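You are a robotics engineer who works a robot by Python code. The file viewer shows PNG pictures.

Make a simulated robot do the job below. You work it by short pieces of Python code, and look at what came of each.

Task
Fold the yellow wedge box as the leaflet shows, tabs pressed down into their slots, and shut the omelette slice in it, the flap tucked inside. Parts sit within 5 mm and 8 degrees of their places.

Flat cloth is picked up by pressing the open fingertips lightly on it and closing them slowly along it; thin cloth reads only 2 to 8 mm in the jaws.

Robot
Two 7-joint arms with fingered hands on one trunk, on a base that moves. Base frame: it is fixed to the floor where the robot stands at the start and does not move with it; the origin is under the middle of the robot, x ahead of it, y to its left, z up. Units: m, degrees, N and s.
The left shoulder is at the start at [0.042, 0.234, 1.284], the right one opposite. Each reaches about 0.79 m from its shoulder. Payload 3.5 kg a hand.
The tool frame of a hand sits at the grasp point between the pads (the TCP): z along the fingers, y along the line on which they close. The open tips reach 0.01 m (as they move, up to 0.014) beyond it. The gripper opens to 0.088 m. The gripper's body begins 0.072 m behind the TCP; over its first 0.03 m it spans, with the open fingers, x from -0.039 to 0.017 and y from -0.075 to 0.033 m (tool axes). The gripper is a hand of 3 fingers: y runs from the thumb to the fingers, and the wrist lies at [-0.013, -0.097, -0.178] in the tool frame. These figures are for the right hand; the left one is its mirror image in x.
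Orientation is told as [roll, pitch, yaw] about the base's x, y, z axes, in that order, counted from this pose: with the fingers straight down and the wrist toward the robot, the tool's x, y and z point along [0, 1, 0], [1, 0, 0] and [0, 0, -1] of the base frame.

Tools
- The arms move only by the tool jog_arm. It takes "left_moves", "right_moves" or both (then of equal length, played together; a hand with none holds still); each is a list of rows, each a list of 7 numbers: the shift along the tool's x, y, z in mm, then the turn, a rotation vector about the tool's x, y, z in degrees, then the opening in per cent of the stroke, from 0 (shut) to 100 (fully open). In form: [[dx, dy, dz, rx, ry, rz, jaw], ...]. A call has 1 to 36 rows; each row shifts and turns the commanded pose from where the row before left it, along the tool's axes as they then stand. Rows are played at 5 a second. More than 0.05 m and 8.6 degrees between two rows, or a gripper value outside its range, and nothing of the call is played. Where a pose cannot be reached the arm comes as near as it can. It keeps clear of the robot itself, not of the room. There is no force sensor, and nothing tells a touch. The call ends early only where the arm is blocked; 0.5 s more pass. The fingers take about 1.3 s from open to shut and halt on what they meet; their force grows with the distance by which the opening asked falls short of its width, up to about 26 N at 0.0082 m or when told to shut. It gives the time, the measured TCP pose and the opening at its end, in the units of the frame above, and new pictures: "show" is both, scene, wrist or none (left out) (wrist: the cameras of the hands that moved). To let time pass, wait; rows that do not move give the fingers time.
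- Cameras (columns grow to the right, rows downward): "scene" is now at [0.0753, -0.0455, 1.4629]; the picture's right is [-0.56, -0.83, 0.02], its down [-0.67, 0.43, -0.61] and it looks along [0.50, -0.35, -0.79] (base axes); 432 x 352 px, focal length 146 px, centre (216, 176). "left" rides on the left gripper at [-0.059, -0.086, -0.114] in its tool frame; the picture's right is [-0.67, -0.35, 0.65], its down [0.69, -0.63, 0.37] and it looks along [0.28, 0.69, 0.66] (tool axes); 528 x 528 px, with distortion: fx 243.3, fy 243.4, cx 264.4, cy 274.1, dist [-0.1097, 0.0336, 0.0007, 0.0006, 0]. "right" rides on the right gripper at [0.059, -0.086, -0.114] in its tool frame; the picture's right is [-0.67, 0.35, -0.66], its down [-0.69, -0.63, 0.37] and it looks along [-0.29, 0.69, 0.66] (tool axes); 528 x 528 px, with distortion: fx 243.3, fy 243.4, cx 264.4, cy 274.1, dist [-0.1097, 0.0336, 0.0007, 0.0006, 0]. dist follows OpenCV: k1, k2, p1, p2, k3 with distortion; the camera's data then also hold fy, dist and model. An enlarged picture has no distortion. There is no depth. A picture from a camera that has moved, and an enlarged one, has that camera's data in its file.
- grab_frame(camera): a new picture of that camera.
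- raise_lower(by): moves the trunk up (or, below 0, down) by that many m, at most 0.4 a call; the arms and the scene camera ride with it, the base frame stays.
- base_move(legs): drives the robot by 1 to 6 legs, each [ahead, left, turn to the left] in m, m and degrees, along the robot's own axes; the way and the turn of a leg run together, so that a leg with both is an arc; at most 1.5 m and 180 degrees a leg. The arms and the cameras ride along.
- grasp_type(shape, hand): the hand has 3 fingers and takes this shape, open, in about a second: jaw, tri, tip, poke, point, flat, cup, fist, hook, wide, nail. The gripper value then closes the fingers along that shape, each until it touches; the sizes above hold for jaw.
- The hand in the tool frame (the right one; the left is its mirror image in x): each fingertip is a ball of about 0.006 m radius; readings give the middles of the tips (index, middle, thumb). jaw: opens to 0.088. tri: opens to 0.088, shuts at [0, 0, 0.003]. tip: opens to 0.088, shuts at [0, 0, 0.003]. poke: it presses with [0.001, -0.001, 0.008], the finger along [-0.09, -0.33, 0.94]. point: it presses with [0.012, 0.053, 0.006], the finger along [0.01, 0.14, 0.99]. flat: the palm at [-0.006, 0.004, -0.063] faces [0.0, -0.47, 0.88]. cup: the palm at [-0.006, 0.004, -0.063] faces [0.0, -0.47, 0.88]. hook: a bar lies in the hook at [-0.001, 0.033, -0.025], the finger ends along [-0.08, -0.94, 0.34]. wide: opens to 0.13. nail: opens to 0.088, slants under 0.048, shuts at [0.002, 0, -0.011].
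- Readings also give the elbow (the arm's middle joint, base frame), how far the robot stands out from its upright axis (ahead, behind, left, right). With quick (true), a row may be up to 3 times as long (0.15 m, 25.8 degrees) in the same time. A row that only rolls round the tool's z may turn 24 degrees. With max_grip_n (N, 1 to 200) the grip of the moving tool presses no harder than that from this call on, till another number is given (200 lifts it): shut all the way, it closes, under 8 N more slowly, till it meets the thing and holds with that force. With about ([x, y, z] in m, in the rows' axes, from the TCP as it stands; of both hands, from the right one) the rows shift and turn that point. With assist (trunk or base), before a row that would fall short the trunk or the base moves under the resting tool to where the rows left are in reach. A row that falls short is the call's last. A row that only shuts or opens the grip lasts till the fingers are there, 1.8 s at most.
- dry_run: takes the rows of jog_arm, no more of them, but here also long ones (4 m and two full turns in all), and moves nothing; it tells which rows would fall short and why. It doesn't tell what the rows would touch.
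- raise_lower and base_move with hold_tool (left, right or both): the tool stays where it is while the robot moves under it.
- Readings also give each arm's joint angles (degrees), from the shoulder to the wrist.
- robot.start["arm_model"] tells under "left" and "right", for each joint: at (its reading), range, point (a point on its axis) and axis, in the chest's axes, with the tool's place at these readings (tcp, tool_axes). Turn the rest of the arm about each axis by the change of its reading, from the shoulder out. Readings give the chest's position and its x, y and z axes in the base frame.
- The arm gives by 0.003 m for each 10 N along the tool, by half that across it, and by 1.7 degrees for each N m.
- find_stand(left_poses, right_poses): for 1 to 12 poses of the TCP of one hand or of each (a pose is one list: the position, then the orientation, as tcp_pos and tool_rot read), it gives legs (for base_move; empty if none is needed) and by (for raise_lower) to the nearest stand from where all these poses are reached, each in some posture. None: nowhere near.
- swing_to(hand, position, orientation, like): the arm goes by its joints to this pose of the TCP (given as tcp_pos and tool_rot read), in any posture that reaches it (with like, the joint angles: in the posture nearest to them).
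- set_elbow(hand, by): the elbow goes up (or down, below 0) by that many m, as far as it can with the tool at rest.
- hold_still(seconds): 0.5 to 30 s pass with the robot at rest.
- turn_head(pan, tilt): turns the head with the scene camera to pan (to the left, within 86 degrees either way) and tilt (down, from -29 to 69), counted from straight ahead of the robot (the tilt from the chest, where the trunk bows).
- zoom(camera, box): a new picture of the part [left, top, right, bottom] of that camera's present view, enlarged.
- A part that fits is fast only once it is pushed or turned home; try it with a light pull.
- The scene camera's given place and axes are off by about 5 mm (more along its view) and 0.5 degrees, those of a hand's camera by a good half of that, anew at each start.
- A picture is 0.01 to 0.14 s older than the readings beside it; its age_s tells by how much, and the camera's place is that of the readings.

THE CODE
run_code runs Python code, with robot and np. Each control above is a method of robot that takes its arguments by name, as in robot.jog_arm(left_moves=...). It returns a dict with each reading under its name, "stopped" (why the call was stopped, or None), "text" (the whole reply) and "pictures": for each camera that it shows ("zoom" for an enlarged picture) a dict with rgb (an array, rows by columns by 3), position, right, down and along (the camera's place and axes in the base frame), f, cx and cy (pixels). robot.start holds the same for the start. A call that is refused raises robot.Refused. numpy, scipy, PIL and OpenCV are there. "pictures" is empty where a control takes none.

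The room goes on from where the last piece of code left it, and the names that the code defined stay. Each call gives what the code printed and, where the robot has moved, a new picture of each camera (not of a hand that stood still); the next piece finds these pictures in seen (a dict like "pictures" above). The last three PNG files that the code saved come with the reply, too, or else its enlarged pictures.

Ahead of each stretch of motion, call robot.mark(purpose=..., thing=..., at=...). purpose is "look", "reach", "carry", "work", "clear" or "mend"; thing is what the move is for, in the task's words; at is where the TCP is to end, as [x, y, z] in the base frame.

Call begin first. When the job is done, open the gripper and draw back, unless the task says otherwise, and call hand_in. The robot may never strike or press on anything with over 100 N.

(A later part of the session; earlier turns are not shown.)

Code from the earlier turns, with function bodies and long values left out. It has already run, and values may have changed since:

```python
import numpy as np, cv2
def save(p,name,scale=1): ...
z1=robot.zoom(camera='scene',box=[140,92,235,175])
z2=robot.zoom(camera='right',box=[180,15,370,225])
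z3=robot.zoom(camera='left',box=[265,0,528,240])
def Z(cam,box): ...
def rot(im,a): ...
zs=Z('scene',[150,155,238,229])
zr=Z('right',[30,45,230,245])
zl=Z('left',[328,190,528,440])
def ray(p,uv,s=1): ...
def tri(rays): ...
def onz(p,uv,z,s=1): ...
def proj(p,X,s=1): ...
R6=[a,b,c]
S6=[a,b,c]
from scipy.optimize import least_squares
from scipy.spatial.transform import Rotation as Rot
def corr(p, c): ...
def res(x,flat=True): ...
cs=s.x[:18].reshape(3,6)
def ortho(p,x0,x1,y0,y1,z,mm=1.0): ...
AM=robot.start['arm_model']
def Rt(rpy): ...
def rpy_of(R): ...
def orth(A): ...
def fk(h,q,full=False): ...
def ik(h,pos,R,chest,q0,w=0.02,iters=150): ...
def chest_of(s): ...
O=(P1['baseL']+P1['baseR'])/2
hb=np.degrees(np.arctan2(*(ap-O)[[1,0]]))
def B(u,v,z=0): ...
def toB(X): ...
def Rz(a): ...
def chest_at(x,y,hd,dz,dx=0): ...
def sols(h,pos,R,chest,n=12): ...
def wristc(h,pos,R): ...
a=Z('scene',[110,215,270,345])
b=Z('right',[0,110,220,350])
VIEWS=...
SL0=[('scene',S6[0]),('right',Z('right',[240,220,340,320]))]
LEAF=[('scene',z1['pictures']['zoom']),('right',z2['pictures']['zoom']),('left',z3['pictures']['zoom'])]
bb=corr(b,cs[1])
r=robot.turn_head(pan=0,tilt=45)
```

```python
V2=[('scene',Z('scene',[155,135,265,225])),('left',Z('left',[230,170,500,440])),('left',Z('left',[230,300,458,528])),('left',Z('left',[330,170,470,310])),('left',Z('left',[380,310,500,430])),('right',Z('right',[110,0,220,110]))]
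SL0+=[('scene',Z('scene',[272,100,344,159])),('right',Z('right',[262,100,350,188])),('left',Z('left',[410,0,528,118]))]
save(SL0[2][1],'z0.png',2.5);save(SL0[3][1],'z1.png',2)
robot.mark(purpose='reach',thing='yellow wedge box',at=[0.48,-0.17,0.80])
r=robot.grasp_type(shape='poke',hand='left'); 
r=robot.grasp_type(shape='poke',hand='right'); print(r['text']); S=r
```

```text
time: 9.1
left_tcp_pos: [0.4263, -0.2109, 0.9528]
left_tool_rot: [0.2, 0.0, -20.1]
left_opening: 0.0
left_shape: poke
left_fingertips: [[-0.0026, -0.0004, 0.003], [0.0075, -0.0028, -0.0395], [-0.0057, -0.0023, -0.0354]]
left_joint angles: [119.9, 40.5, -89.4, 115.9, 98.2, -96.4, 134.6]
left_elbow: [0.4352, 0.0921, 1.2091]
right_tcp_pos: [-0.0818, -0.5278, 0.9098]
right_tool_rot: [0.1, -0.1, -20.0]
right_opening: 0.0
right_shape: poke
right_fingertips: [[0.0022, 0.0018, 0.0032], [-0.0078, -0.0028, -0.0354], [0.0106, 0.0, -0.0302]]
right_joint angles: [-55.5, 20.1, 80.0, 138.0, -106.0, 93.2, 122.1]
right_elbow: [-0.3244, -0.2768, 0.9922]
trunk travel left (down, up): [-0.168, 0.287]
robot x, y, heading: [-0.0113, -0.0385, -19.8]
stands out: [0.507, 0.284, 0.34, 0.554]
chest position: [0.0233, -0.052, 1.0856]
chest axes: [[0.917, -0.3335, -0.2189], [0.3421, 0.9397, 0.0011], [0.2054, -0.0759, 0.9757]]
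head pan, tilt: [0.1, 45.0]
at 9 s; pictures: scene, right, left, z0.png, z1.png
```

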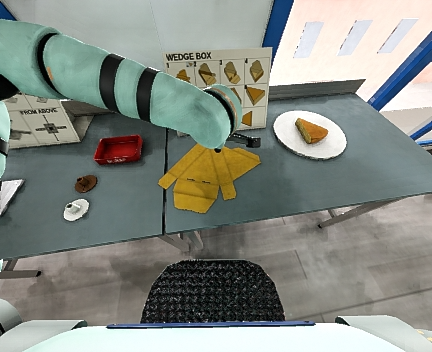

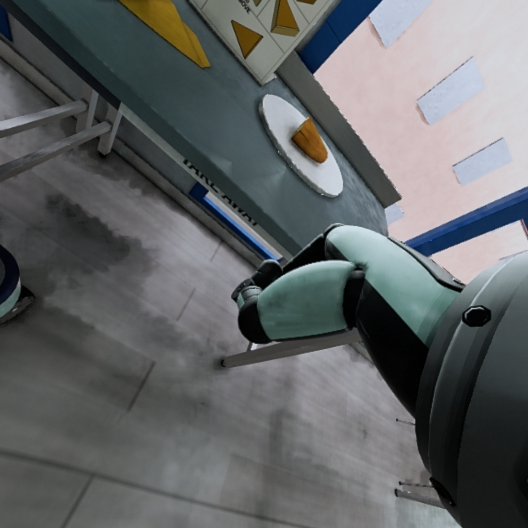

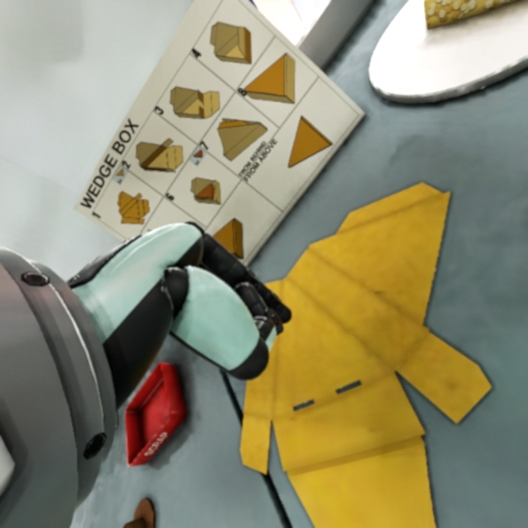

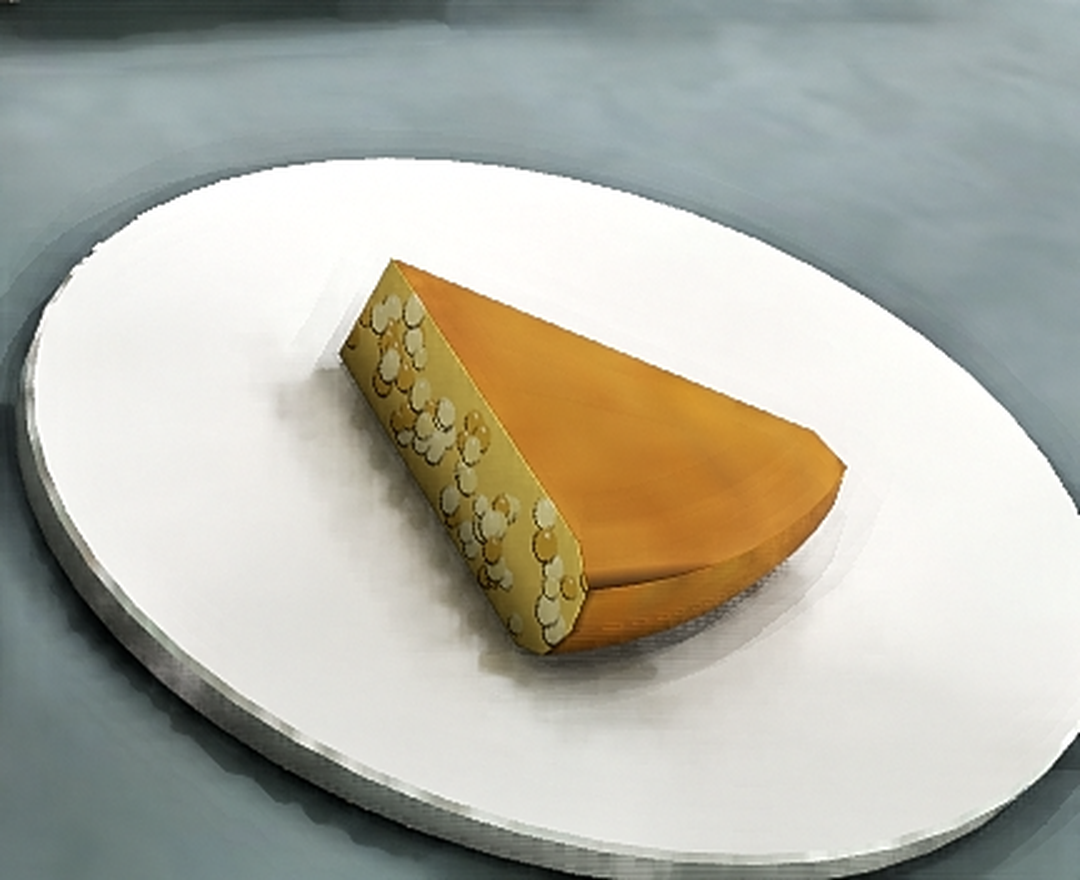

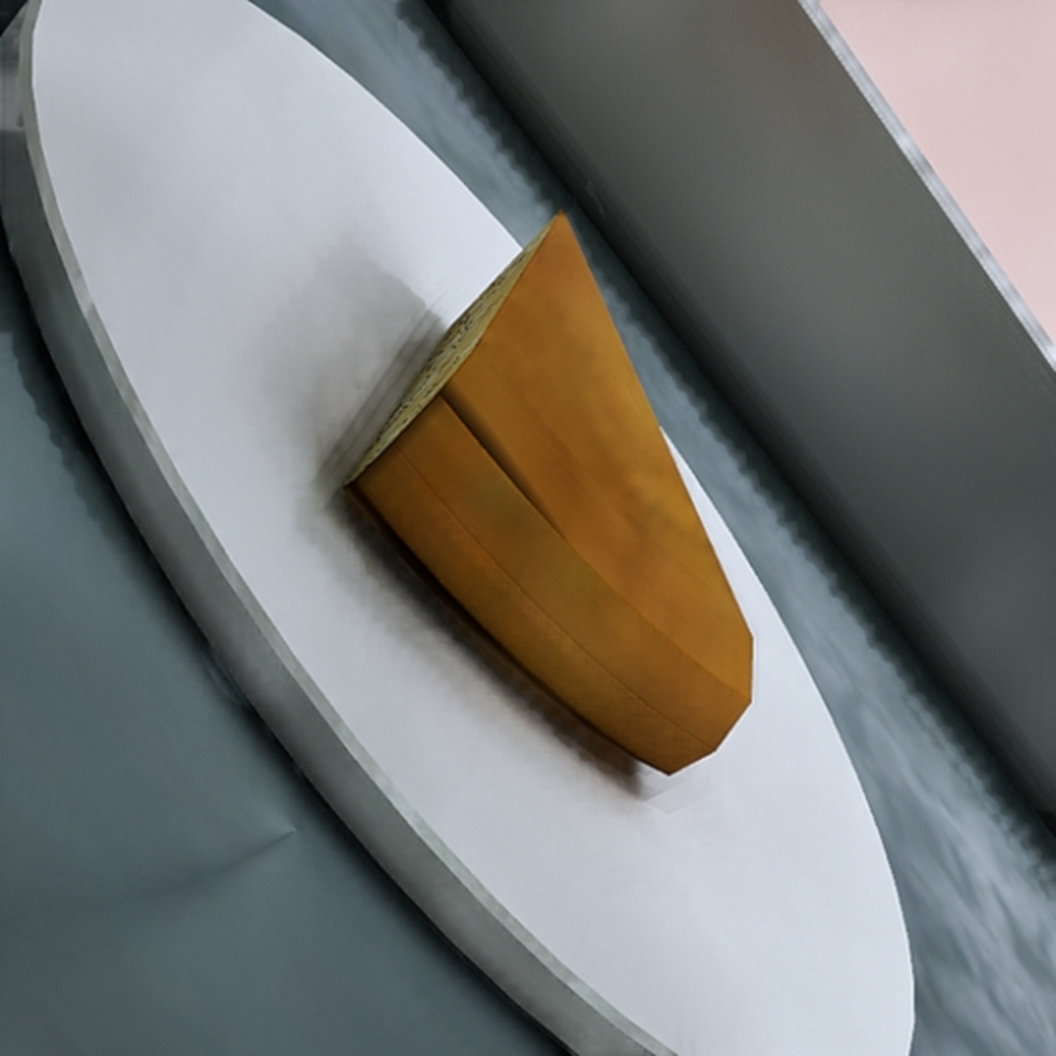

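```python
from scipy.ndimage import map_coordinates, gaussian_filter
def yel(rgb):
    r=np.asarray(rgb).astype(float)
    return np.clip((r[...,0]+r[...,1])/2-r[...,2],0,None)
# outline (box mm), counter-clockwise from above not needed
OUT=np.array([(174,4.6),(195.2,52.7),(20.6,127.5),(-21,143.8),(-37.8,142.4),(-53.5,105.5),(0,81.2),(-54.4,79.7),(-54.5,74.4),(-60.2,74.4),(-110.8,53),(-110.8,-53),(-60.2,-74.4),(-54.5,-74.4),(-54.4,-79.7),(0,-81.2),(-53.5,-105.5),(-37.8,-142.4),(-21,-143.8),(20.6,-126.4),(27.8,-125.5),(138.7,-226.1),(143.2,-220.5),(170.6,-215.5),(201.5,-127.2),(184.6,-97.2),(199.3,-56.2),(194.8,-52.5),(174,-4.6)],float)
EDG=[(0,1),(1,2),(2,3),(3,4),(4,5),(5,6),(6,7),(9,10),(11,12),(14,15),(15,16),(16,17),(17,18),(18,19),(20,21),(22,23),(23,24),(24,25),(25,26),(27,28)]
def W(pose,uv):
    uv=np.atleast_2d(uv); c,s_=np.cos(pose[3]),np.sin(pose[3])
    return np.stack([pose[0]+(c*uv[:,0]-s_*uv[:,1])/1000,pose[1]+(s_*uv[:,0]+c*uv[:,1])/1000,np.full(len(uv),pose[2])],1)
def edge_pts(p,pc,A,Bp,n,search,Y=None):
    # yellow->not yellow transitions near projected segment
    if Y is None: Y=gaussian_filter(yel(p['rgb']),0.6)
    X=A+(Bp-A)*np.linspace(.12,.88,n)[:,None]
    if np.any((X-pc['position'])@pc['along']<0.02): return np.zeros((0,2))
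    uv=proj(pc,X); d=uv[-1]-uv[0]; d/=np.linalg.norm(d); nn=np.array([-d[1],d[0]])
    ts=np.arange(-search,search+.01,.25); out=[]
    H,Wd=Y.shape
    for q in uv:
        L=q+ts[:,None]*nn
        if L.min()<1 or L[:,0].max()>Wd-2 or L[:,1].max()>H-2: continue
        v=map_coordinates(Y,[L[:,1],L[:,0]],order=1)
        a_,b_=v[:6].mean(),v[-6:].mean(); hi,lo=max(a_,b_),min(a_,b_)
        if hi<55 or lo>0.3*hi: continue
        m=(hi+lo)/2; k=np.where(np.diff(np.sign(v-m))!=0)[0]
        if len(k)!=1: continue
        k=k[0]; t=ts[k]+.25*(m-v[k])/(v[k+1]-v[k]); out.append(q+t*nn)
    return np.array(out).reshape(-1,2)
ALLV=[(c,p,0) for c,p in VIEWS]+[(c,p,1) for c,p in V2]
CI={'scene':0,'right':1,'left':2}
def fit_all(ALLV,pose,cs,search_mm,verbose=True):
    obs=[]
    for vi,(c,p,g) in enumerate(ALLV):
        pc=corr(p,cs[CI[c]]); Y=gaussian_filter(yel(p['rgb']),0.6)
        for ei,(i,j) in enumerate(EDG):
            A,Bp=W(pose,OUT[[i,j]]); dist=((A+Bp)/2-pc['position'])@pc['along']
            if dist<0.03: continue
            L=np.linalg.norm(A-Bp)*1000
            q=edge_pts(p,pc,A,Bp,int(np.clip(L/8,3,10)),max(3,search_mm/1000*p['f']/dist),Y)
            if len(q)>=2: obs.append((vi,ei,q))
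    groups=sorted({(c,g) for c,p,g in ALLV}); nG=len(groups); nE=len(EDG)
    def res(x,split=False):
        ps=x[:4]; C=x[4:22].reshape(3,6); G=x[22:22+6*nG].reshape(nG,6); E=x[22+6*nG:].reshape(nE,2)
        cams=[corr(p,C[CI[c]]+G[groups.index((c,g))]) for c,p,g in ALLV]; r=[]
        for vi,ei,q in obs:
            pc=cams[vi]; a_,b_=OUT[list(EDG[ei])]; d=(b_-a_)/np.linalg.norm(b_-a_); nn=np.array([-d[1],d[0]])
            A,Bp=W(ps,np.array([a_+E[ei,0]*nn,b_+E[ei,1]*nn]))
            ua,ub=proj(pc,np.array([A,Bp])); d=(ub-ua)/np.linalg.norm(ub-ua)
            r.append(((q-ua)@np.array([-d[1],d[0]]))/0.7)
        if split: return r
        r+=[C[0,:3]/np.array([.004,.004,.007]),C[0,3:]/np.radians(.4)]
        for j in (1,2): r+=[C[j,:3]/np.array([.0025,.0025,.004]),C[j,3:]/np.radians(.25)]
        r+=[(G[:,:3]/0.0004).ravel(),(G[:,3:]/np.radians(0.06)).ravel(),E.ravel()/0.7]
        return np.concatenate(r)
    x0=np.r_[pose,cs.ravel(),np.zeros(6*nG+2*nE)]
    s=least_squares(res,x0,loss='soft_l1',x_scale=np.r_[np.full(22+6*nG,1e-3),np.ones(2*nE)],max_nfev=15)
    if verbose:
        rr=res(s.x,True)
        print('rms per view',[ (ALLV[v][0],round(float(np.sqrt(np.mean(np.concatenate([r for r,o in zip(rr,obs) if o[0]==v]+[np.zeros(1)])**2))*.7),2)) for v in range(len(ALLV))])
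        cov=np.linalg.inv(s.jac.T@s.jac); print('sd pose',np.sqrt(np.diag(cov))[:4]*1000)
        print('groups',groups,s.x[22:22+6*nG].reshape(nG,6)*1000)
    return s.x[:4],s.x[4:22].reshape(3,6),s.x[22+6*nG:].reshape(nE,2)
pose=np.array([O[0],O[1],0.802,np.radians(hb)])
import time; t0=time.time()
pose,cs2,E=fit_all(ALLV,pose,cs,6,False); print(pose,time.time()-t0)
pose,cs2,E=fit_all(ALLV,pose,cs2,3); print(pose,np.degrees(pose[3])); print(cs2[:,:3]*1000,np.degrees(cs2[:,3:])); print(E.round(1).tolist())
```

```text
[ 0.4326 -0.1412  0.8014 -0.5516] 25.997247219085693
rms per view [('scene', 0.08), ('right', 0.17), ('left', 0.26), ('right', 0.15), ('right', 0.15), ('right', 0.18), ('scene', 0.09), ('left', 0.15), ('left', 0.32), ('left', 0.2), ('left', 0.13), ('right', 0.13), ('scene', 0.07), ('left', 0.17), ('left', 0.17), ('left', 0.18), ('left', 0.08), ('right', 0.14)]
sd pose [1.6569 1.9886 2.4968 3.423 ]
groups [('left', 0), ('left', 1), ('right', 0), ('right', 1), ('scene', 0), ('scene', 1)] [[ 0.2329  0.1061  0.5722 -0.548  -0.3166  0.795 ]
 [-0.2556 -0.0513 -0.5201  0.345   0.4378 -0.6883]
 [ 0.1833 -0.0219 -0.0145  0.4123  0.2845  0.2902]
 [-0.1222  0.0377  0.0298 -0.2348 -0.2748 -0.2834]
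 [-0.0414 -0.0031  0.1889  0.1127 -0.1234 -0.113 ]
 [ 0.0682  0.0334 -0.2017 -0.0626  0.2717  0.206 ]]
[ 0.4324 -0.1413  0.8015 -0.5519] -31.62357320331684
[[ 3.4533  4.6028 -3.1176]
 [ 3.0934  0.6306  1.644 ]
 [-0.5656  3.4104  1.1176]] [[ 0.1329  0.7989  0.2789]
 [ 0.1949  0.0087  0.0061]
 [-0.2018  0.1095  0.0594]]
[[-0.4, -0.2], [0.5, 0.1], [1.3, 0.0], [-0.2, -0.1], [-0.4, -0.7], [-0.2, 0.8], [1.3, -0.0], [-0.6, 0.4], [0.3, -0.7], [-0.1, 1.5], [0.8, -0.1], [-0.2, 0.1], [0.1, 0.2], [0.1, 0.7], [0.5, -1.3], [-0.4, -0.1], [-0.1, -0.4], [0.1, -0.5], [0.4, 0.6], [-1.0, -0.8]]
at 9 s; pictures: none, as the robot has not moved
```

```python
CAL={'scene':cs2[0],'right':cs2[1],'left':cs2[2]}
BOX=dict(O=np.array([pose[0],pose[1],pose[2]-0.002]),h=np.degrees(pose[3]))
def C(c,p): return corr(p,CAL[c])
def ZC(c,box): return C(c,Z(c,[float(x) for x in box]))
def cur(h,s=None):
    s=s or S; return np.array(s[h+'_tcp_pos']),Rt(s[h+'_tool_rot'])
def elbow(h,q,ch):
    t,Rr,P,A=fk(h,q,True); return ch[0]+ch[1]@P[3]
ch=chest_of(S)
for h in ('left','right'):
    t,Rr=fk(h,S[h+'_joint angles']); print(h,ch[0]+ch[1]@t-cur(h)[0],elbow(h,S[h+'_joint angles'],ch),S[h+'_elbow'])
def show_sols(h,pos,rpy,n=25):
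    SS=sols(h,pos,Rt(rpy),ch,n); rg=np.array(AM[h]['range'])
    print(h,np.round(pos,3),rpy)
    SS.sort(key=lambda q:(np.sign(q[5]),q[2]))
    last=None
    for q in SS:
        if last is not None and np.abs(q-last).max()<20: continue
        last=q; print('   ',q.round(0),'elbow',elbow(h,q,ch).round(2),'margin',int(np.minimum(q-rg[:,0],rg[:,1]-q).min()))
show_sols('left',B(102,99,5),[0,25,34.5]); show_sols('left',B(80,5,5),[0,-15,-100])
show_sols('right',B(45,-5,5),[0,-10,50]); show_sols('right',B(18,-133,5),[0,25,-98])
```

```text
left [0.0006 0.001  0.002 ] [0.4391 0.0938 1.2085] [0.4352, 0.0921, 1.2091]
right [0.0014 0.0005 0.0019] [-0.3215 -0.2771  0.9938] [-0.3244, -0.2768, 0.9922]
left [ 0.571 -0.111  0.805] [0, 25, 34.5]
    [  81.   43.  -67.   84.  104. -111.  147.] elbow [0.46 0.16 1.03] margin 25
    [  69.   36.  -46.   83.   99. -130.  151.] elbow [0.44 0.15 0.97] margin 21
    [  59.   20.  -22.   83.   91. -156.  154.] elbow [0.4  0.11 0.9 ] margin 8
    [  57.   -9.   13.   83.   43. -156.  121.] elbow [0.32 0.01 0.88] margin 7
    [  61.  -19.   28.   83.   14. -141.   98.] elbow [ 0.3  -0.04  0.89] margin 4
    [ 127.   29. -145.   83.  -63.   47.  -89.] elbow [0.42 0.05 1.21] margin 2
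    [  75.   40.  -56.   84. -161.  120. -113.] elbow [0.45 0.16 1.  ] margin 2
    [  62.   25.  -29.   83.  153.  148. -148.] elbow [0.41 0.13 0.92] margin 11
    [ 57.  -5.   9.  82.  90. 160. 166.] elbow [0.33 0.02 0.87] margin 3
left [ 0.503 -0.179  0.805] [0, -15, -100]
    [ 105.   50. -118.   93. -162.  -21. -101.] elbow [0.46 0.16 1.13] margin 2
    [ 77.  53. -76.  93. 125. -36. -38.] elbow [0.45 0.22 1.03] margin 39
    [ 63.  47. -54.  92. 112. -53. -27.] elbow [0.43 0.22 0.97] margin 51
    [ 45.  21. -15.  91.  96. -94. -17.] elbow [0.36 0.15 0.85] margin 43
    [  44.    0.    6.   91.   89. -119.  -16.] elbow [0.31 0.07 0.83] margin 23
    [ 116.   42. -137.   92.   47.   30.   35.] elbow [0.45 0.12 1.17] margin 10
    [ 107.   49. -121.   92.   16.   22.   62.] elbow [0.46 0.16 1.14] margin 26
    [ 90.  54. -95.  93. -47.  25. 110.] elbow [0.46 0.2  1.08] margin 51
    [ 69.  50. -64.  93. -87.  45. 126.] elbow [0.44 0.22 0.99] margin 45
    [  50.   33.  -30.   92. -122.   77.  117.] elbow [0.39 0.19 0.89] margin 42
right [ 0.468 -0.169  0.805] [0, -10, 50]
    [ 113.   38. -121.  101.    1.   -7.  108.] elbow [ 0.26 -0.43  1.16] margin 26
    [ 104.   42. -109.  102.   58.  -13.   46.] elbow [ 0.25 -0.46  1.12] margin 38
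    [ 70.  40. -65. 101.  78. -50.  17.] elbow [ 0.2  -0.49  0.97] margin 42
    [ 53.  25. -39. 101.  77. -76.  11.] elbow [ 0.17 -0.43  0.88] margin 43
    [  40.   -2.  -13.  100.   69. -105.    0.] elbow [ 0.15 -0.31  0.82] margin 21
    [ 111.   39. -118.  101. -162.    7.  -98.] elbow [ 0.26 -0.44  1.15] margin 2
    [ 104.   42. -108.  102. -126.   14. -144.] elbow [ 0.25 -0.46  1.12] margin 28
    [  91.   44.  -92.  102. -120.   27. -167.] elbow [ 0.23 -0.49  1.07] margin 5
    [  70.   39.  -63.  101. -129.   51.  170.] elbow [ 0.2  -0.48  0.97] margin 2
    [  45.   11.  -24.  100. -162.   93.  130.] elbow [ 0.16 -0.37  0.84] margin 2
right [ 0.378 -0.264  0.805] [0, 25, -98]
    [ 135.   27. -139.  111.  126.  -45.  170.] elbow [ 0.26 -0.35  1.25] margin 2
    [ 122.   39. -121.  111. -101.   67.  -33.] elbow [ 0.25 -0.43  1.2 ] margin 25
    [ 103.   45.  -98.  112. -122.   93.  -42.] elbow [ 0.24 -0.48  1.12] margin 32
    [  74.   41.  -64.  111. -161.  134.  -70.] elbow [ 0.21 -0.49  0.99] margin 2
at 9 s; pictures: none, as the robot has not moved
```

```python
from scipy.spatial.transform import Slerp
from scipy.interpolate import PchipInterpolator
CMD={h:cur(h) for h in ('left','right')}
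JAW={'left':100,'right':100}
def sync(h): CMD[h]=cur(h)
def dense(h,wps,vmax=35,wmax=7,n=None,ease=True,smooth=True):
    """wps: list of (pos,R[,jaw]); returns list of (pos,R,jaw) per row"""
    P=[CMD[h][0]]+[np.array(w[0],float) for w in wps]; Rs=[CMD[h][1]]+[w[1] for w in wps]
    J=[JAW[h]]
    for w in wps: J.append(w[2] if len(w)>2 else J[-1])
    T=[0]
    for i in range(1,len(P)):
        a=np.degrees(Rot.from_matrix(Rs[i-1].T@Rs[i]).magnitude())
        vm=wps[i-1][3] if len(wps[i-1])>3 else vmax
        T.append(T[-1]+max(np.linalg.norm(P[i]-P[i-1])*1000/vm,a/wmax,abs(J[i]-J[i-1])/25,1e-3))
    T=np.array(T); tot=T[-1]
    if n is None: n=int(np.ceil(tot+(2 if ease and tot>2.5 else 0)))
    n=max(n,1)
    if ease and n>3:
        w=np.ones(n); w[0]=w[-1]=.35; w[1]=min(w[1],.75); w[-2]=min(w[-2],.75)
    else: w=np.ones(n)
    ts=np.clip(np.cumsum(w)/w.sum()*tot,0,tot)
    if smooth and len(P)>2: pos=PchipInterpolator(T,np.array(P))(ts)
    else: pos=np.stack([np.interp(ts,T,np.array(P)[:,k]) for k in range(3)],1)
    RR=Slerp(T,Rot.from_matrix(np.array(Rs)))(ts).as_matrix(); JJ=np.interp(ts,T,J)
    return list(zip(pos,RR,JJ))
def torows(h,path):
    p,R=CMD[h]; rows=[]
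    for q,Rn,j in path:
        rows.append([float(x) for x in np.r_[R.T@(q-p)*1000,np.degrees(Rot.from_matrix(R.T@Rn).as_rotvec()),j]]); p,R=q,Rn
    return rows
def report(h):
    p,R=cur(h); tip=p+R@np.array(S[h+'_fingertips'][0])
    print(f"{h}: tcpB {toB(p).round(1)} err(meas-cmd) {(toB(p)-toB(CMD[h][0])).round(1)} roterr {np.degrees(Rot.from_matrix(R@CMD[h][1].T).as_rotvec()).round(1)} tipB {toB(tip).round(1)} tips {(np.array(S[h+'_fingertips'])*1000).round(1).tolist()} open {S[h+'_opening']} q {S[h+'_joint angles']} elbow {S[h+'_elbow']}")
def play(left=None,right=None,dry=False,**kw):
    global S
    paths={h:p for h,p in (('left',left),('right',right)) if p is not None}
    n=max(len(p) for p in paths.values())
    for h in paths: paths[h]=list(paths[h])+[paths[h][-1]]*(n-len(paths[h]))
    if dry:
        print(robot.dry_run(**{h+'_moves':torows(h,p)[:36] for h,p in paths.items()})['text']); return
    for k in range(0,n,36):
        a={h+'_moves':torows(h,p[k:k+36]) for h,p in paths.items()}
        S=robot.jog_arm(**a,**kw)
        for h,p in paths.items():
            l=p[k:k+36][-1]; CMD[h]=(l[0],l[1]); JAW[h]=float(l[2])
        if S['stopped']:
            print('STOPPED',S['stopped']); print(S['text']); break
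    for h in paths: report(h)
    return S['stopped']
def mark(purpose,thing,at): robot.mark(purpose=purpose,thing=thing,at=[round(float(x),4) for x in at])
def Ry(yawB,pitch,roll=0): return Rt([roll,pitch,yawB+BOX['h']])
def tipoff(h): return np.array(S[h+'_fingertips'][0])
TIP={h:tipoff(h) for h in ('left','right')}
def at_tip(h,X,R): return (np.array(X)-R@TIP[h],R)
al=np.radians(23.75); nL=np.array([np.sin(al),np.cos(al)]); dL=np.array([np.cos(al),-np.sin(al)]); cL=np.array([0,81.2])
def LW(s,x,z): q=cL+s*dL+x*nL; return B(q[0],q[1],z)
def RW(s,x,z): q=cL+s*dL+x*nL; return B(q[0],-q[1],z)
def toLW(X): b=toB(X); d=b[:2]-cL; return np.array([d@dL,d@nL,b[2]])
def toRW(X): b=toB(X); d=b[:2]*[1,-1]-cL; return np.array([d@dL,d@nL,b[2]])
RL=Ry(66.25,25)
pl=dense('left',[at_tip('left',LW(78,64,60),RL),at_tip('left',LW(78,62,24),RL)+(100,20)])
play(left=pl,dry=True)
mark('reach','left wall of the wedge box',pl[-1][0])
play(left=pl)
RR_=Ry(70,-5); pr=at_tip('right',B(35,-15,85),RR_)
q,e=ik('right',pr[0],RR_,chest_of(S),[100,42,-100,102,-122,25,-140]); print(q,e)
```

```text
every row is in reach
left fingertips at the last pose, as now bent (base frame): [[0.569, -0.1, 0.825], [0.576, -0.083, 0.864], [0.583, -0.094, 0.86]]
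left: tcpB [ 94.2 110.2  28. ] err(meas-cmd) [-0.5  1.1  1.4] roterr [0.1 0.2 0.1] tipB [ 95.9 107.6  25.4] tips [[-2.6, -0.4, 3.0], [7.5, -2.8, -39.5], [-5.7, -2.3, -35.4]] open 0.0 q [102.4, 49.9, -96.9, 87.9, 113.9, -87.7, 140.7] elbow [0.4581, 0.1616, 1.1304]
[ 111.6807   48.6556 -100.0065  112.6878 -125.034    35.6092 -140.3832] 0.00012604545682828877
at 13 s; pictures: scene, left
```

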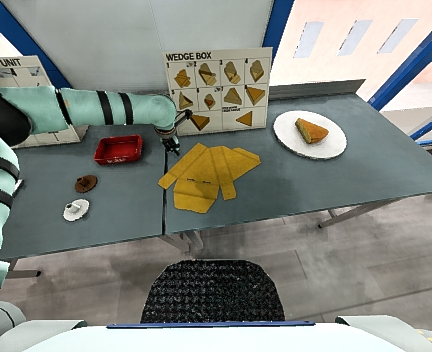

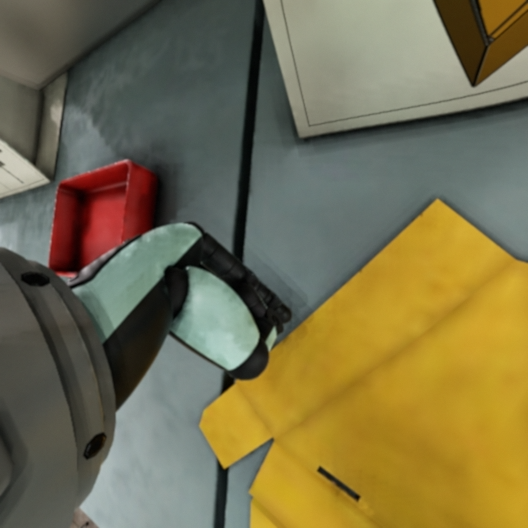

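```python
V3=[('scene',Z('scene',[155,135,265,225])),('left',Z('left',[190,190,528,528])),('left',Z('left',[190,380,338,528]))]
mark('reach','floor of the wedge box',pr[0])
S=robot.swing_to(hand='right',position=[float(x) for x in pr[0]],orientation=[float(x) for x in rpy_of(RR_)],like=[float(x) for x in q]); print(S['stopped'],S['time'])
CMD['right']=(pr[0],RR_); report('right'); report('left'); print(S['chest position'])
def tipw(h,i=0):
    p,R=cur(h); return p+R@np.array(S[h+'_fingertips'][i])
def look(cam,X,size=88,name=None,scale=2):
    p=C(cam,robot.grab_frame(camera=cam)['pictures'][cam]); u,v=proj(p,X)[0]; H,Wd=p['rgb'].shape[:2]
    w=size/2; hh=w*H/Wd
    u=np.clip(u,w,Wd-w); v=np.clip(v,hh,H-hh)
    z=ZC(cam,[round(u-w),round(v-hh),round(u+w),round(v+hh)])
    if name: save(z,name,scale)
    return z
a=look('right',tipw('left')+[0,0,.012],88,'z0.png'); b=look('scene',tipw('left')+[0,0,.012],40,'z1.png',2.5); c=look('left',tipw('left'),88,'z2.png')
print(proj(a,tipw('left'),2),proj(b,tipw('left'),2.5),proj(c,tipw('left'),2))
```

```text
None 17.1
right: tcpB [ 37.4 -17.4  86.6] err(meas-cmd) [ 1.1  0.3 -1.4] roterr [-0.1  0.   0.2] tipB [ 36.5 -15.7  83.3] tips [[1.5, 1.0, 3.4], [-6.8, -2.8, -39.5], [4.6, -2.6, -33.4]] open 0.0 q [110.3, 48.1, -98.9, 112.2, -125.7, 36.6, -141.3] elbow [0.2261, -0.4783, 1.1709]
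left: tcpB [ 93.5 111.2  28.4] err(meas-cmd) [-1.1  2.1  1.8] roterr [0.  0.3 0.1] tipB [ 95.2 108.6  25.8] tips [[-2.6, -0.4, 3.0], [7.5, -2.8, -39.5], [-5.7, -2.3, -35.4]] open 0.0 q [102.0, 49.8, -97.0, 88.1, 113.5, -87.4, 140.9] elbow [0.4615, 0.1656, 1.1321]
[0.0256, -0.0521, 1.089]
[[449.4535 586.2273]] [[558.474 498.144]] [[529.8637 524.9399]]
at 17 s; pictures: scene, right, z0.png, z1.png, z2.png
```

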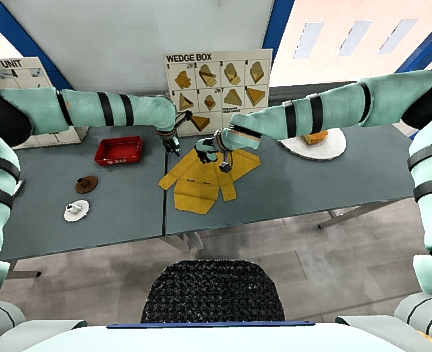

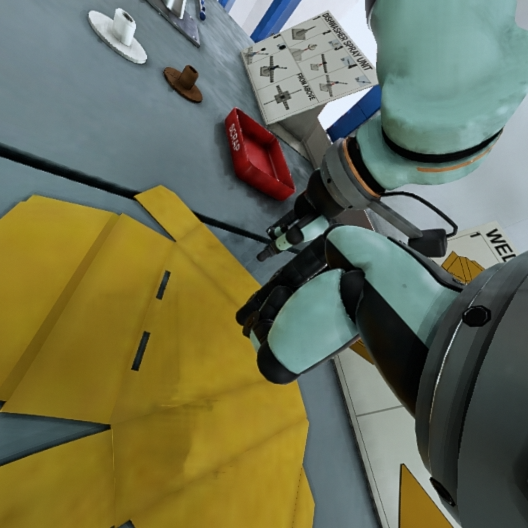

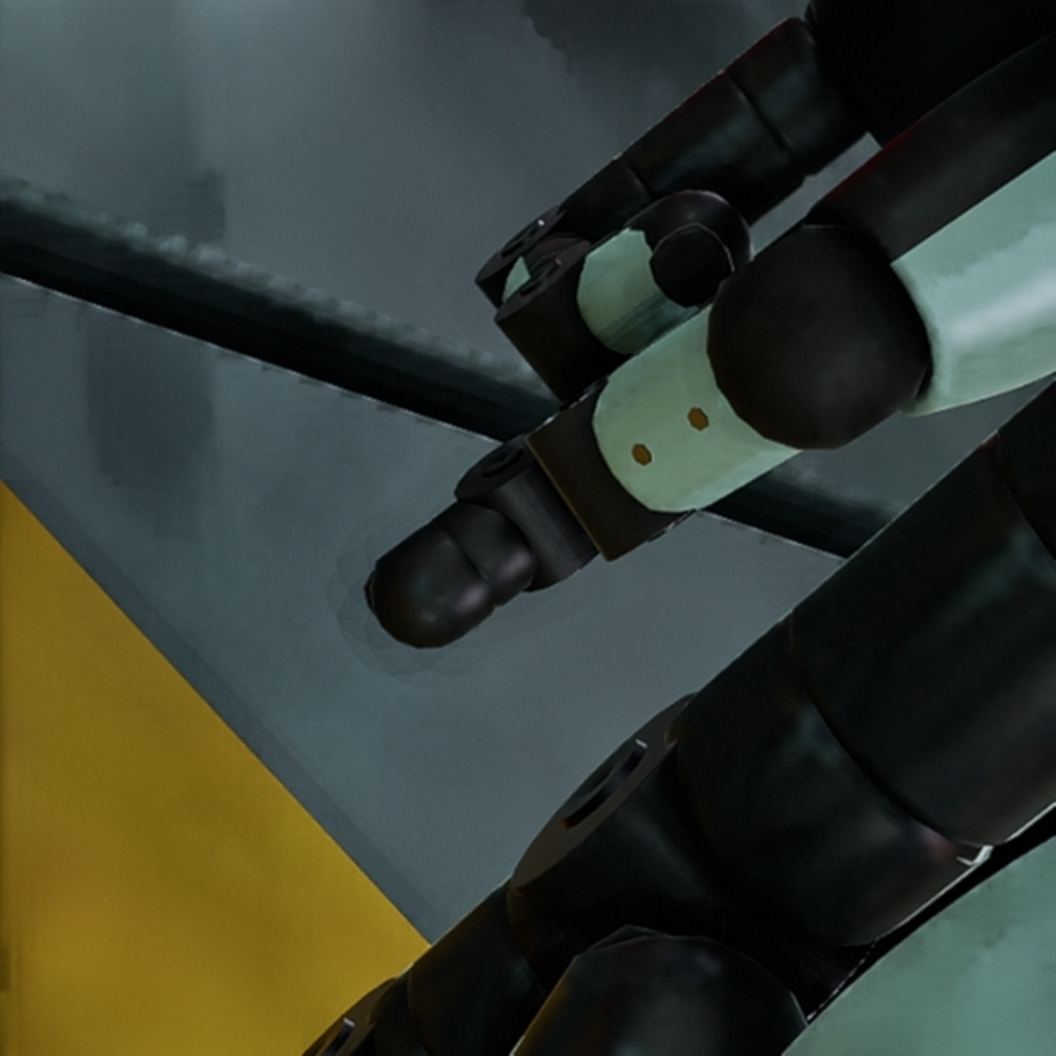

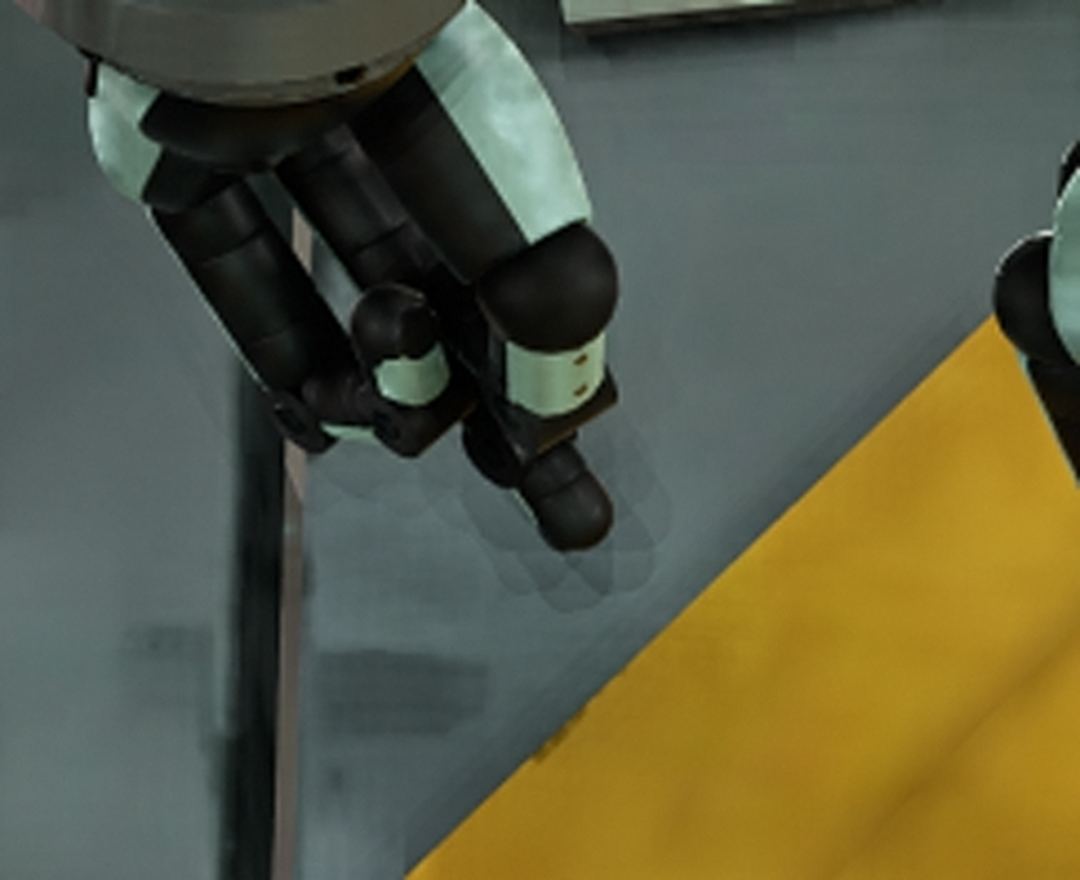

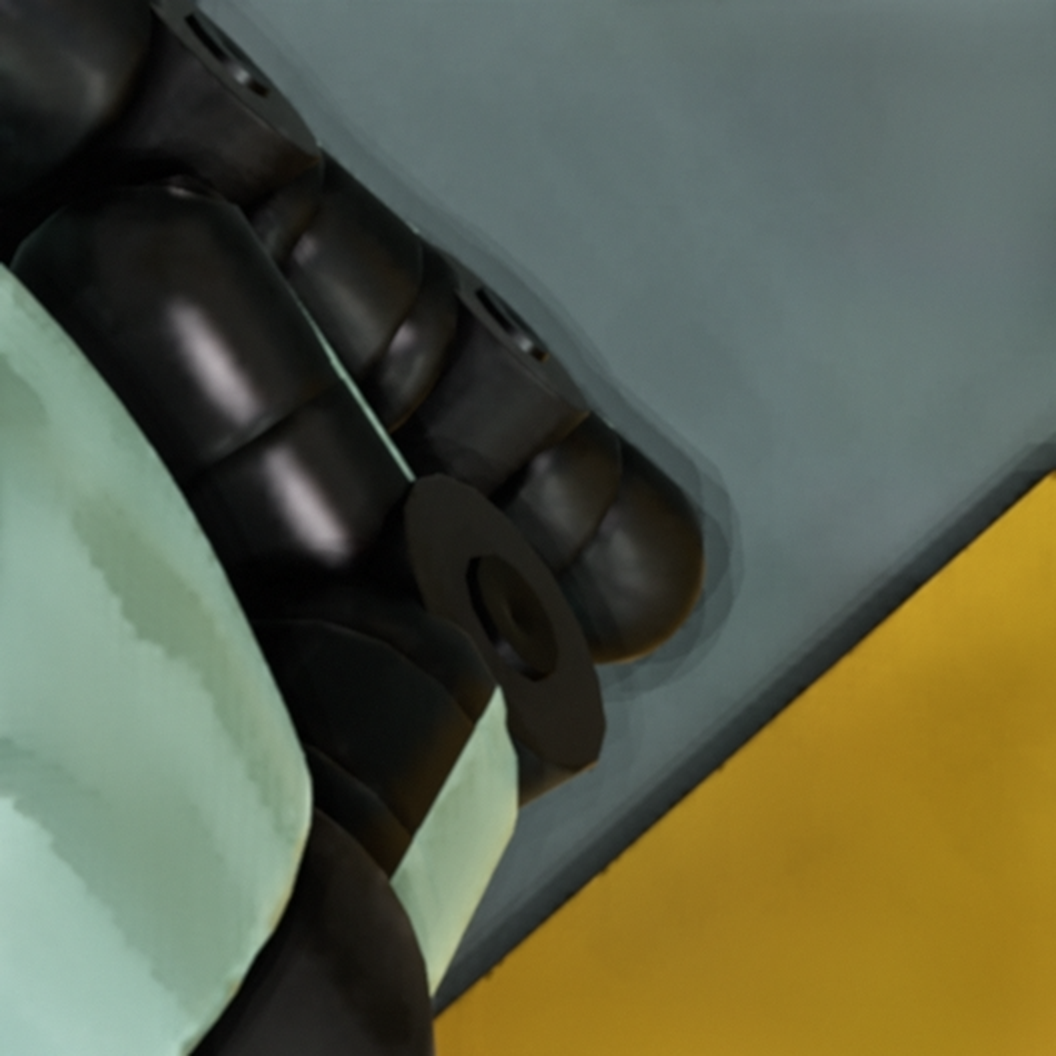

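```python
print(a['f'],b['f'],c['f'],[np.linalg.norm(z['position']-tipw('left')) for z in (a,b,c)])
V4=[('right',Z('right',[0,170,320,490])),('right',Z('right',[100,170,260,330])),('right',Z('right',[0,350,178,528])),('right',Z('right',[0,180,150,330])),('scene',Z('scene',[155,135,265,225])),('left',Z('left',[190,190,528,528]))]
ALLV=[(c_,p,0) for c_,p in VIEWS]+[(c_,p,1) for c_,p in V2]+[(c_,p,2) for c_,p in V3]+[(c_,p,3) for c_,p in V4]
def rawzoom(cam,X,size):
    p=C(cam,robot.grab_frame(camera=cam)['pictures'][cam]); u,v=proj(p,X)[0]; H,Wd=p['rgb'].shape[:2]
    w=size/2; hh=w*H/Wd; u=np.clip(u,w,Wd-w); v=np.clip(v,hh,H-hh)
    return Z(cam,[round(u-w),round(v-hh),round(u+w),round(v+hh)])
ta=rawzoom('right',tipw('left')+[0,0,.012],88); tb=rawzoom('scene',tipw('left')+[0,0,.012],40); tc=rawzoom('left',tipw('left'),88)
td=rawzoom('right',tipw('right'),88); te=rawzoom('scene',tipw('right'),40); tf=rawzoom('left',tipw('right'),88)
def gam(p,g=0.55): return (255*(np.asarray(p['rgb'])/255.)**g).astype(np.uint8)
save(gam(td),'z0.png',2);save(gam(te),'z1.png',2.5);save(gam(tf),'z2.png',2)
print(proj(C('right',td),tipw('right'),2),proj(C('scene',te),tipw('right'),2.5),proj(C('left',tf),tipw('right'),2))
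```

```text
1442.9 1554.7 1436.9 [np.float64(0.2924059774768347), np.float64(0.6085632809952307), np.float64(0.15506228817919882)]
[[529.3301 522.6007]] [[528.8633 442.48  ]] [[ 877.2423 3937.7788]]
at 17 s; pictures: z0.png, z1.png, z2.png
```

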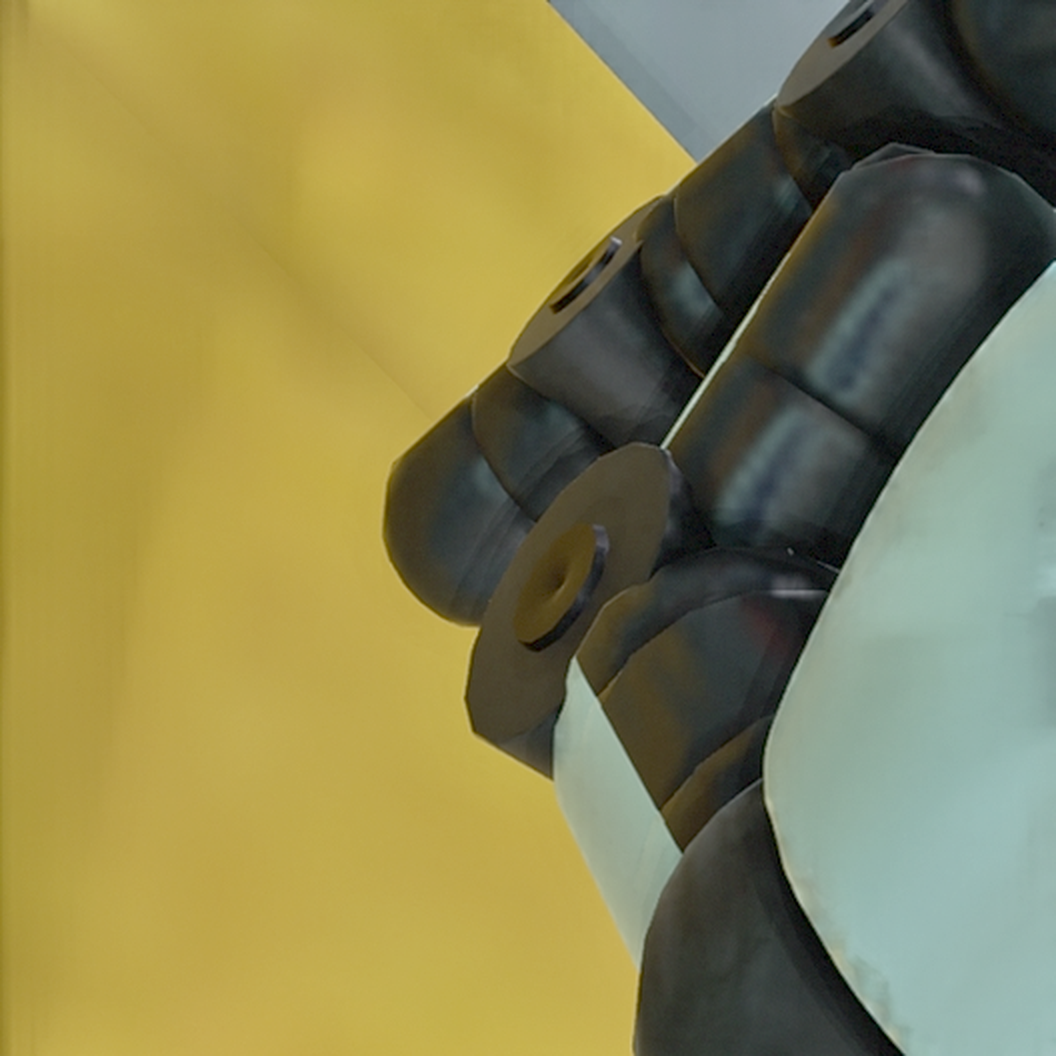

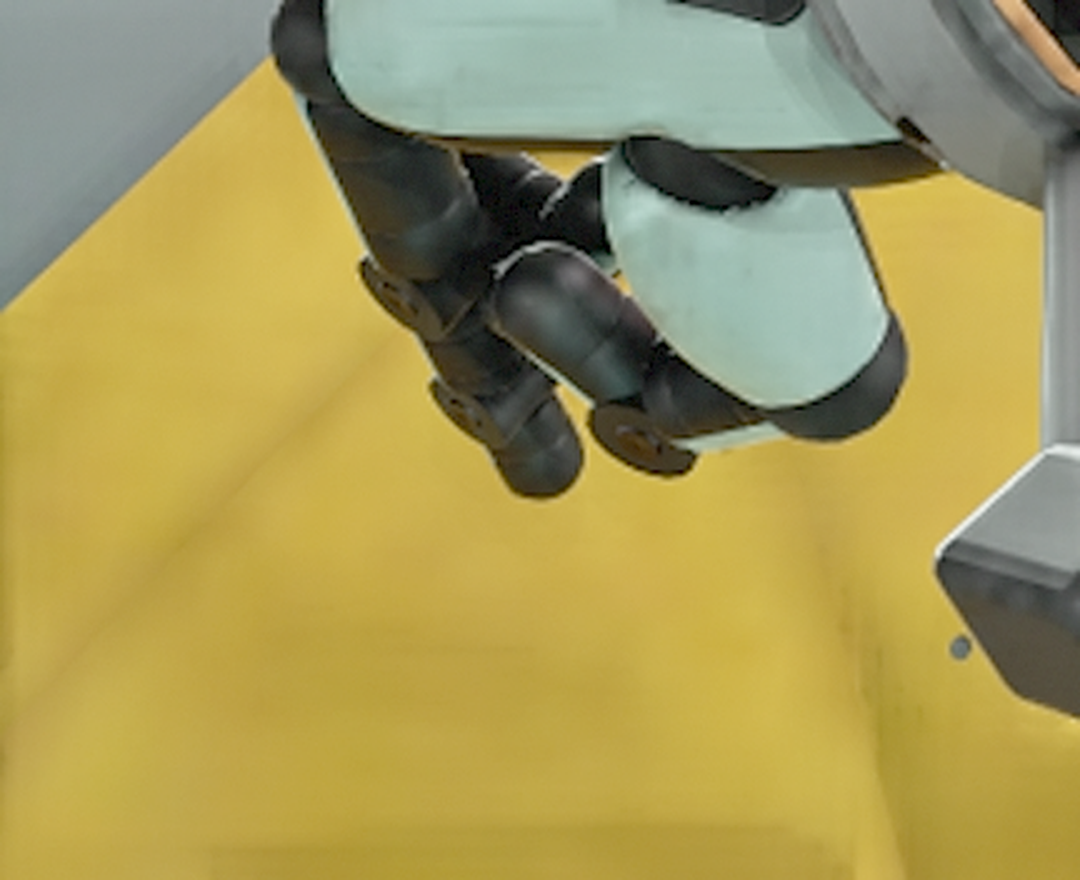

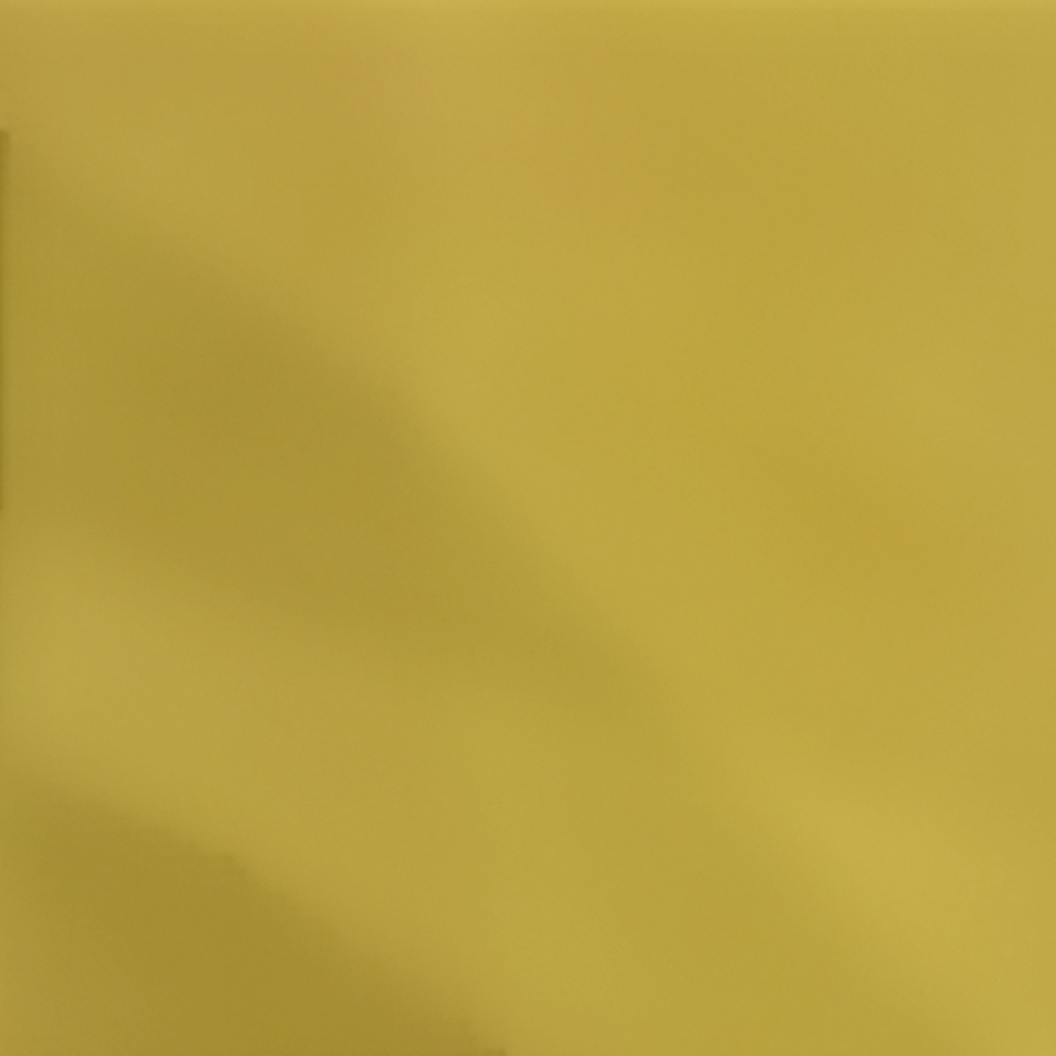

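```python
TOBS=[('right',ta,(424,596),2,0,3),('scene',tb,(573,512),2.5,0,3),('left',tc,(610,570),2,0,3),('right',td,(480,533),2,1,3),('scene',te,(540,457),2.5,1,3)]
TX=[tipw('left'),tipw('right')]
def fit_all(ALLV,pose,cs,search_mm,verbose=True):
    obs=[]
    for vi,(c,p,g) in enumerate(ALLV):
        pc=corr(p,cs[CI[c]]); Y=gaussian_filter(yel(p['rgb']),0.6)
        for ei,(i,j) in enumerate(EDG):
            A,Bp=W(pose,OUT[[i,j]]); dist=((A+Bp)/2-pc['position'])@pc['along']
            if dist<0.03: continue
            L=np.linalg.norm(A-Bp)*1000
            q=edge_pts(p,pc,A,Bp,int(np.clip(L/8,3,10)),max(3,search_mm/1000*p['f']/dist),Y)
            if len(q)>=2: obs.append((vi,ei,q))
    groups=sorted({(c,g) for c,p,g in ALLV}); nG=len(groups); nE=len(EDG)
    ea=OUT[[e[0] for e in EDG]]; eb=OUT[[e[1] for e in EDG]]; ed=(eb-ea)/np.linalg.norm(eb-ea,axis=1)[:,None]; en=np.stack([-ed[:,1],ed[:,0]],1)
    per={}
    for vi,ei,q in obs: per.setdefault(vi,[]).append((ei,q))
    per={vi:(np.concatenate([[ei]*len(q) for ei,q in l]),np.concatenate([q for ei,q in l])) for vi,l in per.items()}
    def res(x,split=False):
        ps=x[:4]; Cc=x[4:22].reshape(3,6); G=x[22:22+6*nG].reshape(nG,6); E=x[22+6*nG:22+6*nG+2*nE].reshape(nE,2); D=x[22+6*nG+2*nE:].reshape(-1,3)
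        A=W(ps,ea+E[:,:1]*en); Bp=W(ps,eb+E[:,1:]*en); r=[]
        for vi,(ei,q) in per.items():
            c,p,g=ALLV[vi]; pc=corr(p,Cc[CI[c]]+G[groups.index((c,g))])
            ua=proj(pc,A[ei]); d=proj(pc,Bp[ei])-ua; d/=np.linalg.norm(d,axis=1)[:,None]
            r.append(((q-ua)*np.stack([-d[:,1],d[:,0]],1)).sum(1)/0.7)
        rt=[(proj(corr(p,Cc[CI[c]]+G[groups.index((c,g))]),TX[k]+D[k],s_)[0]-uv)/3 for c,p,uv,s_,k,g in TOBS]
        if split: return r,rt,D
        r+=rt+[D.ravel()/0.0012]
        r+=[Cc[0,:3]/np.array([.004,.004,.007]),Cc[0,3:]/np.radians(.4)]
        for j in (1,2): r+=[Cc[j,:3]/np.array([.0025,.0025,.004]),Cc[j,3:]/np.radians(.25)]
        r+=[(G[:,:3]/0.0005).ravel(),(G[:,3:]/np.radians(0.08)).ravel(),E.ravel()/0.7]
        return np.concatenate(r)
    x0=np.r_[pose,cs.ravel(),np.zeros(6*nG+2*nE+3*len(TX))]
    s=least_squares(res,x0,loss='soft_l1',f_scale=2,x_scale=np.r_[np.full(22+6*nG,1e-3),np.ones(2*nE),np.full(3*len(TX),1e-3)],max_nfev=15)
    if verbose:
        rr,rt,D=res(s.x,True)
        print('rms',[(ALLV[v][0][0],round(float(np.sqrt(np.mean(r**2))*.7),2)) for v,r in zip(per,rr)]); print('tips',rt,D*1000)
        cov=np.linalg.inv(s.jac.T@s.jac); print('sd pose',np.sqrt(np.diag(cov))[:4]*1000)
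        print('groups',groups,(s.x[22:22+6*nG].reshape(nG,6)*1000).round(1))
    return s.x[:4],s.x[4:22].reshape(3,6),s.x[22+6*nG:22+6*nG+2*nE].reshape(nE,2)
pose,cs2,E=fit_all(ALLV,pose,cs2,6,False)
pose,cs2,E=fit_all(ALLV,pose,cs2,2.5); print(pose,np.degrees(pose[3])); print(cs2[:,:3]*1000,np.degrees(cs2[:,3:])); print(E.round(1).tolist())
```

```text
rms [('s', 0.08), ('r', 0.25), ('l', 0.26), ('r', 0.16), ('r', 0.15), ('r', 0.18), ('s', 0.09), ('l', 0.21), ('l', 0.31), ('l', 0.28), ('l', 0.15), ('r', 0.13), ('s', 0.07), ('l', 0.17), ('l', 0.18), ('l', 0.17), ('l', 0.13), ('r', 0.1), ('s', 0.07), ('l', 0.29), ('l', 0.28), ('r', 0.13), ('r', 0.14), ('r', 0.18), ('r', 0.11), ('s', 0.16), ('l', 0.25)]
tips [array([-0.2617,  0.2423]), array([1.5429, 0.174 ]), array([-0.7008, -0.287 ]), array([ 0.23  , -0.0768]), array([0.1129, 0.5269])] [[-1.4774 -1.2063  0.5566]
 [-0.0019 -0.1189 -0.3052]]
sd pose [0.5893 0.6393 0.8392 2.0821]
groups [('left', 0), ('left', 1), ('left', 2), ('left', 3), ('right', 0), ('right', 1), ('right', 3), ('scene', 0), ('scene', 1), ('scene', 2), ('scene', 3)] [[ 0.4  0.1  0.5 -0.8 -0.1  0.4]
 [-0.1  0.  -0.7 -0.1  0.4 -1.2]
 [-0.  -0.1  0.1  0.7  0.3  0.6]
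 [-0.5  0.1  0.1 -0.1 -0.3  0.1]
 [ 0.2 -0.5  0.2  1.   0.1 -0.3]
 [-0.2 -0.  -0.1  0.3 -0.6 -0.8]
 [ 0.2  0.5 -0.1 -1.   0.5  1.1]
 [-0.1  0.   0.1  0.1 -0.4 -0.2]
 [ 0.1 -0.  -0.1 -0.1  0.4  0.2]
 [ 0.1 -0.   0.   0.   0.1  0.1]
 [ 0.   0.1 -0.1  0.1  0.2  0.1]]
[ 0.4341 -0.141   0.8026 -0.5504] -31.53513118703487
[[ 1.9408  3.0882 -4.0823]
 [ 5.3361 -0.506   1.1589]
 [-3.2519  2.3997  1.8101]] [[ 0.1678  0.8298  0.1754]
 [ 0.1676 -0.0174 -0.0378]
 [-0.2492  0.1657 -0.0066]]
[[-0.4, -0.1], [0.4, 0.1], [1.3, 0.0], [-0.3, -0.3], [-0.6, -1.0], [-0.1, 0.9], [1.2, -0.1], [-0.8, 0.1], [0.3, -0.7], [0.0, 1.5], [0.8, -0.1], [-0.4, -0.1], [0.0, 0.1], [0.0, 0.7], [0.4, -1.3], [-0.6, -0.3], [-0.4, -0.6], [0.0, -0.6], [0.2, 0.4], [-1.0, -0.8]]
at 17 s; pictures: none, as the robot has not moved
```

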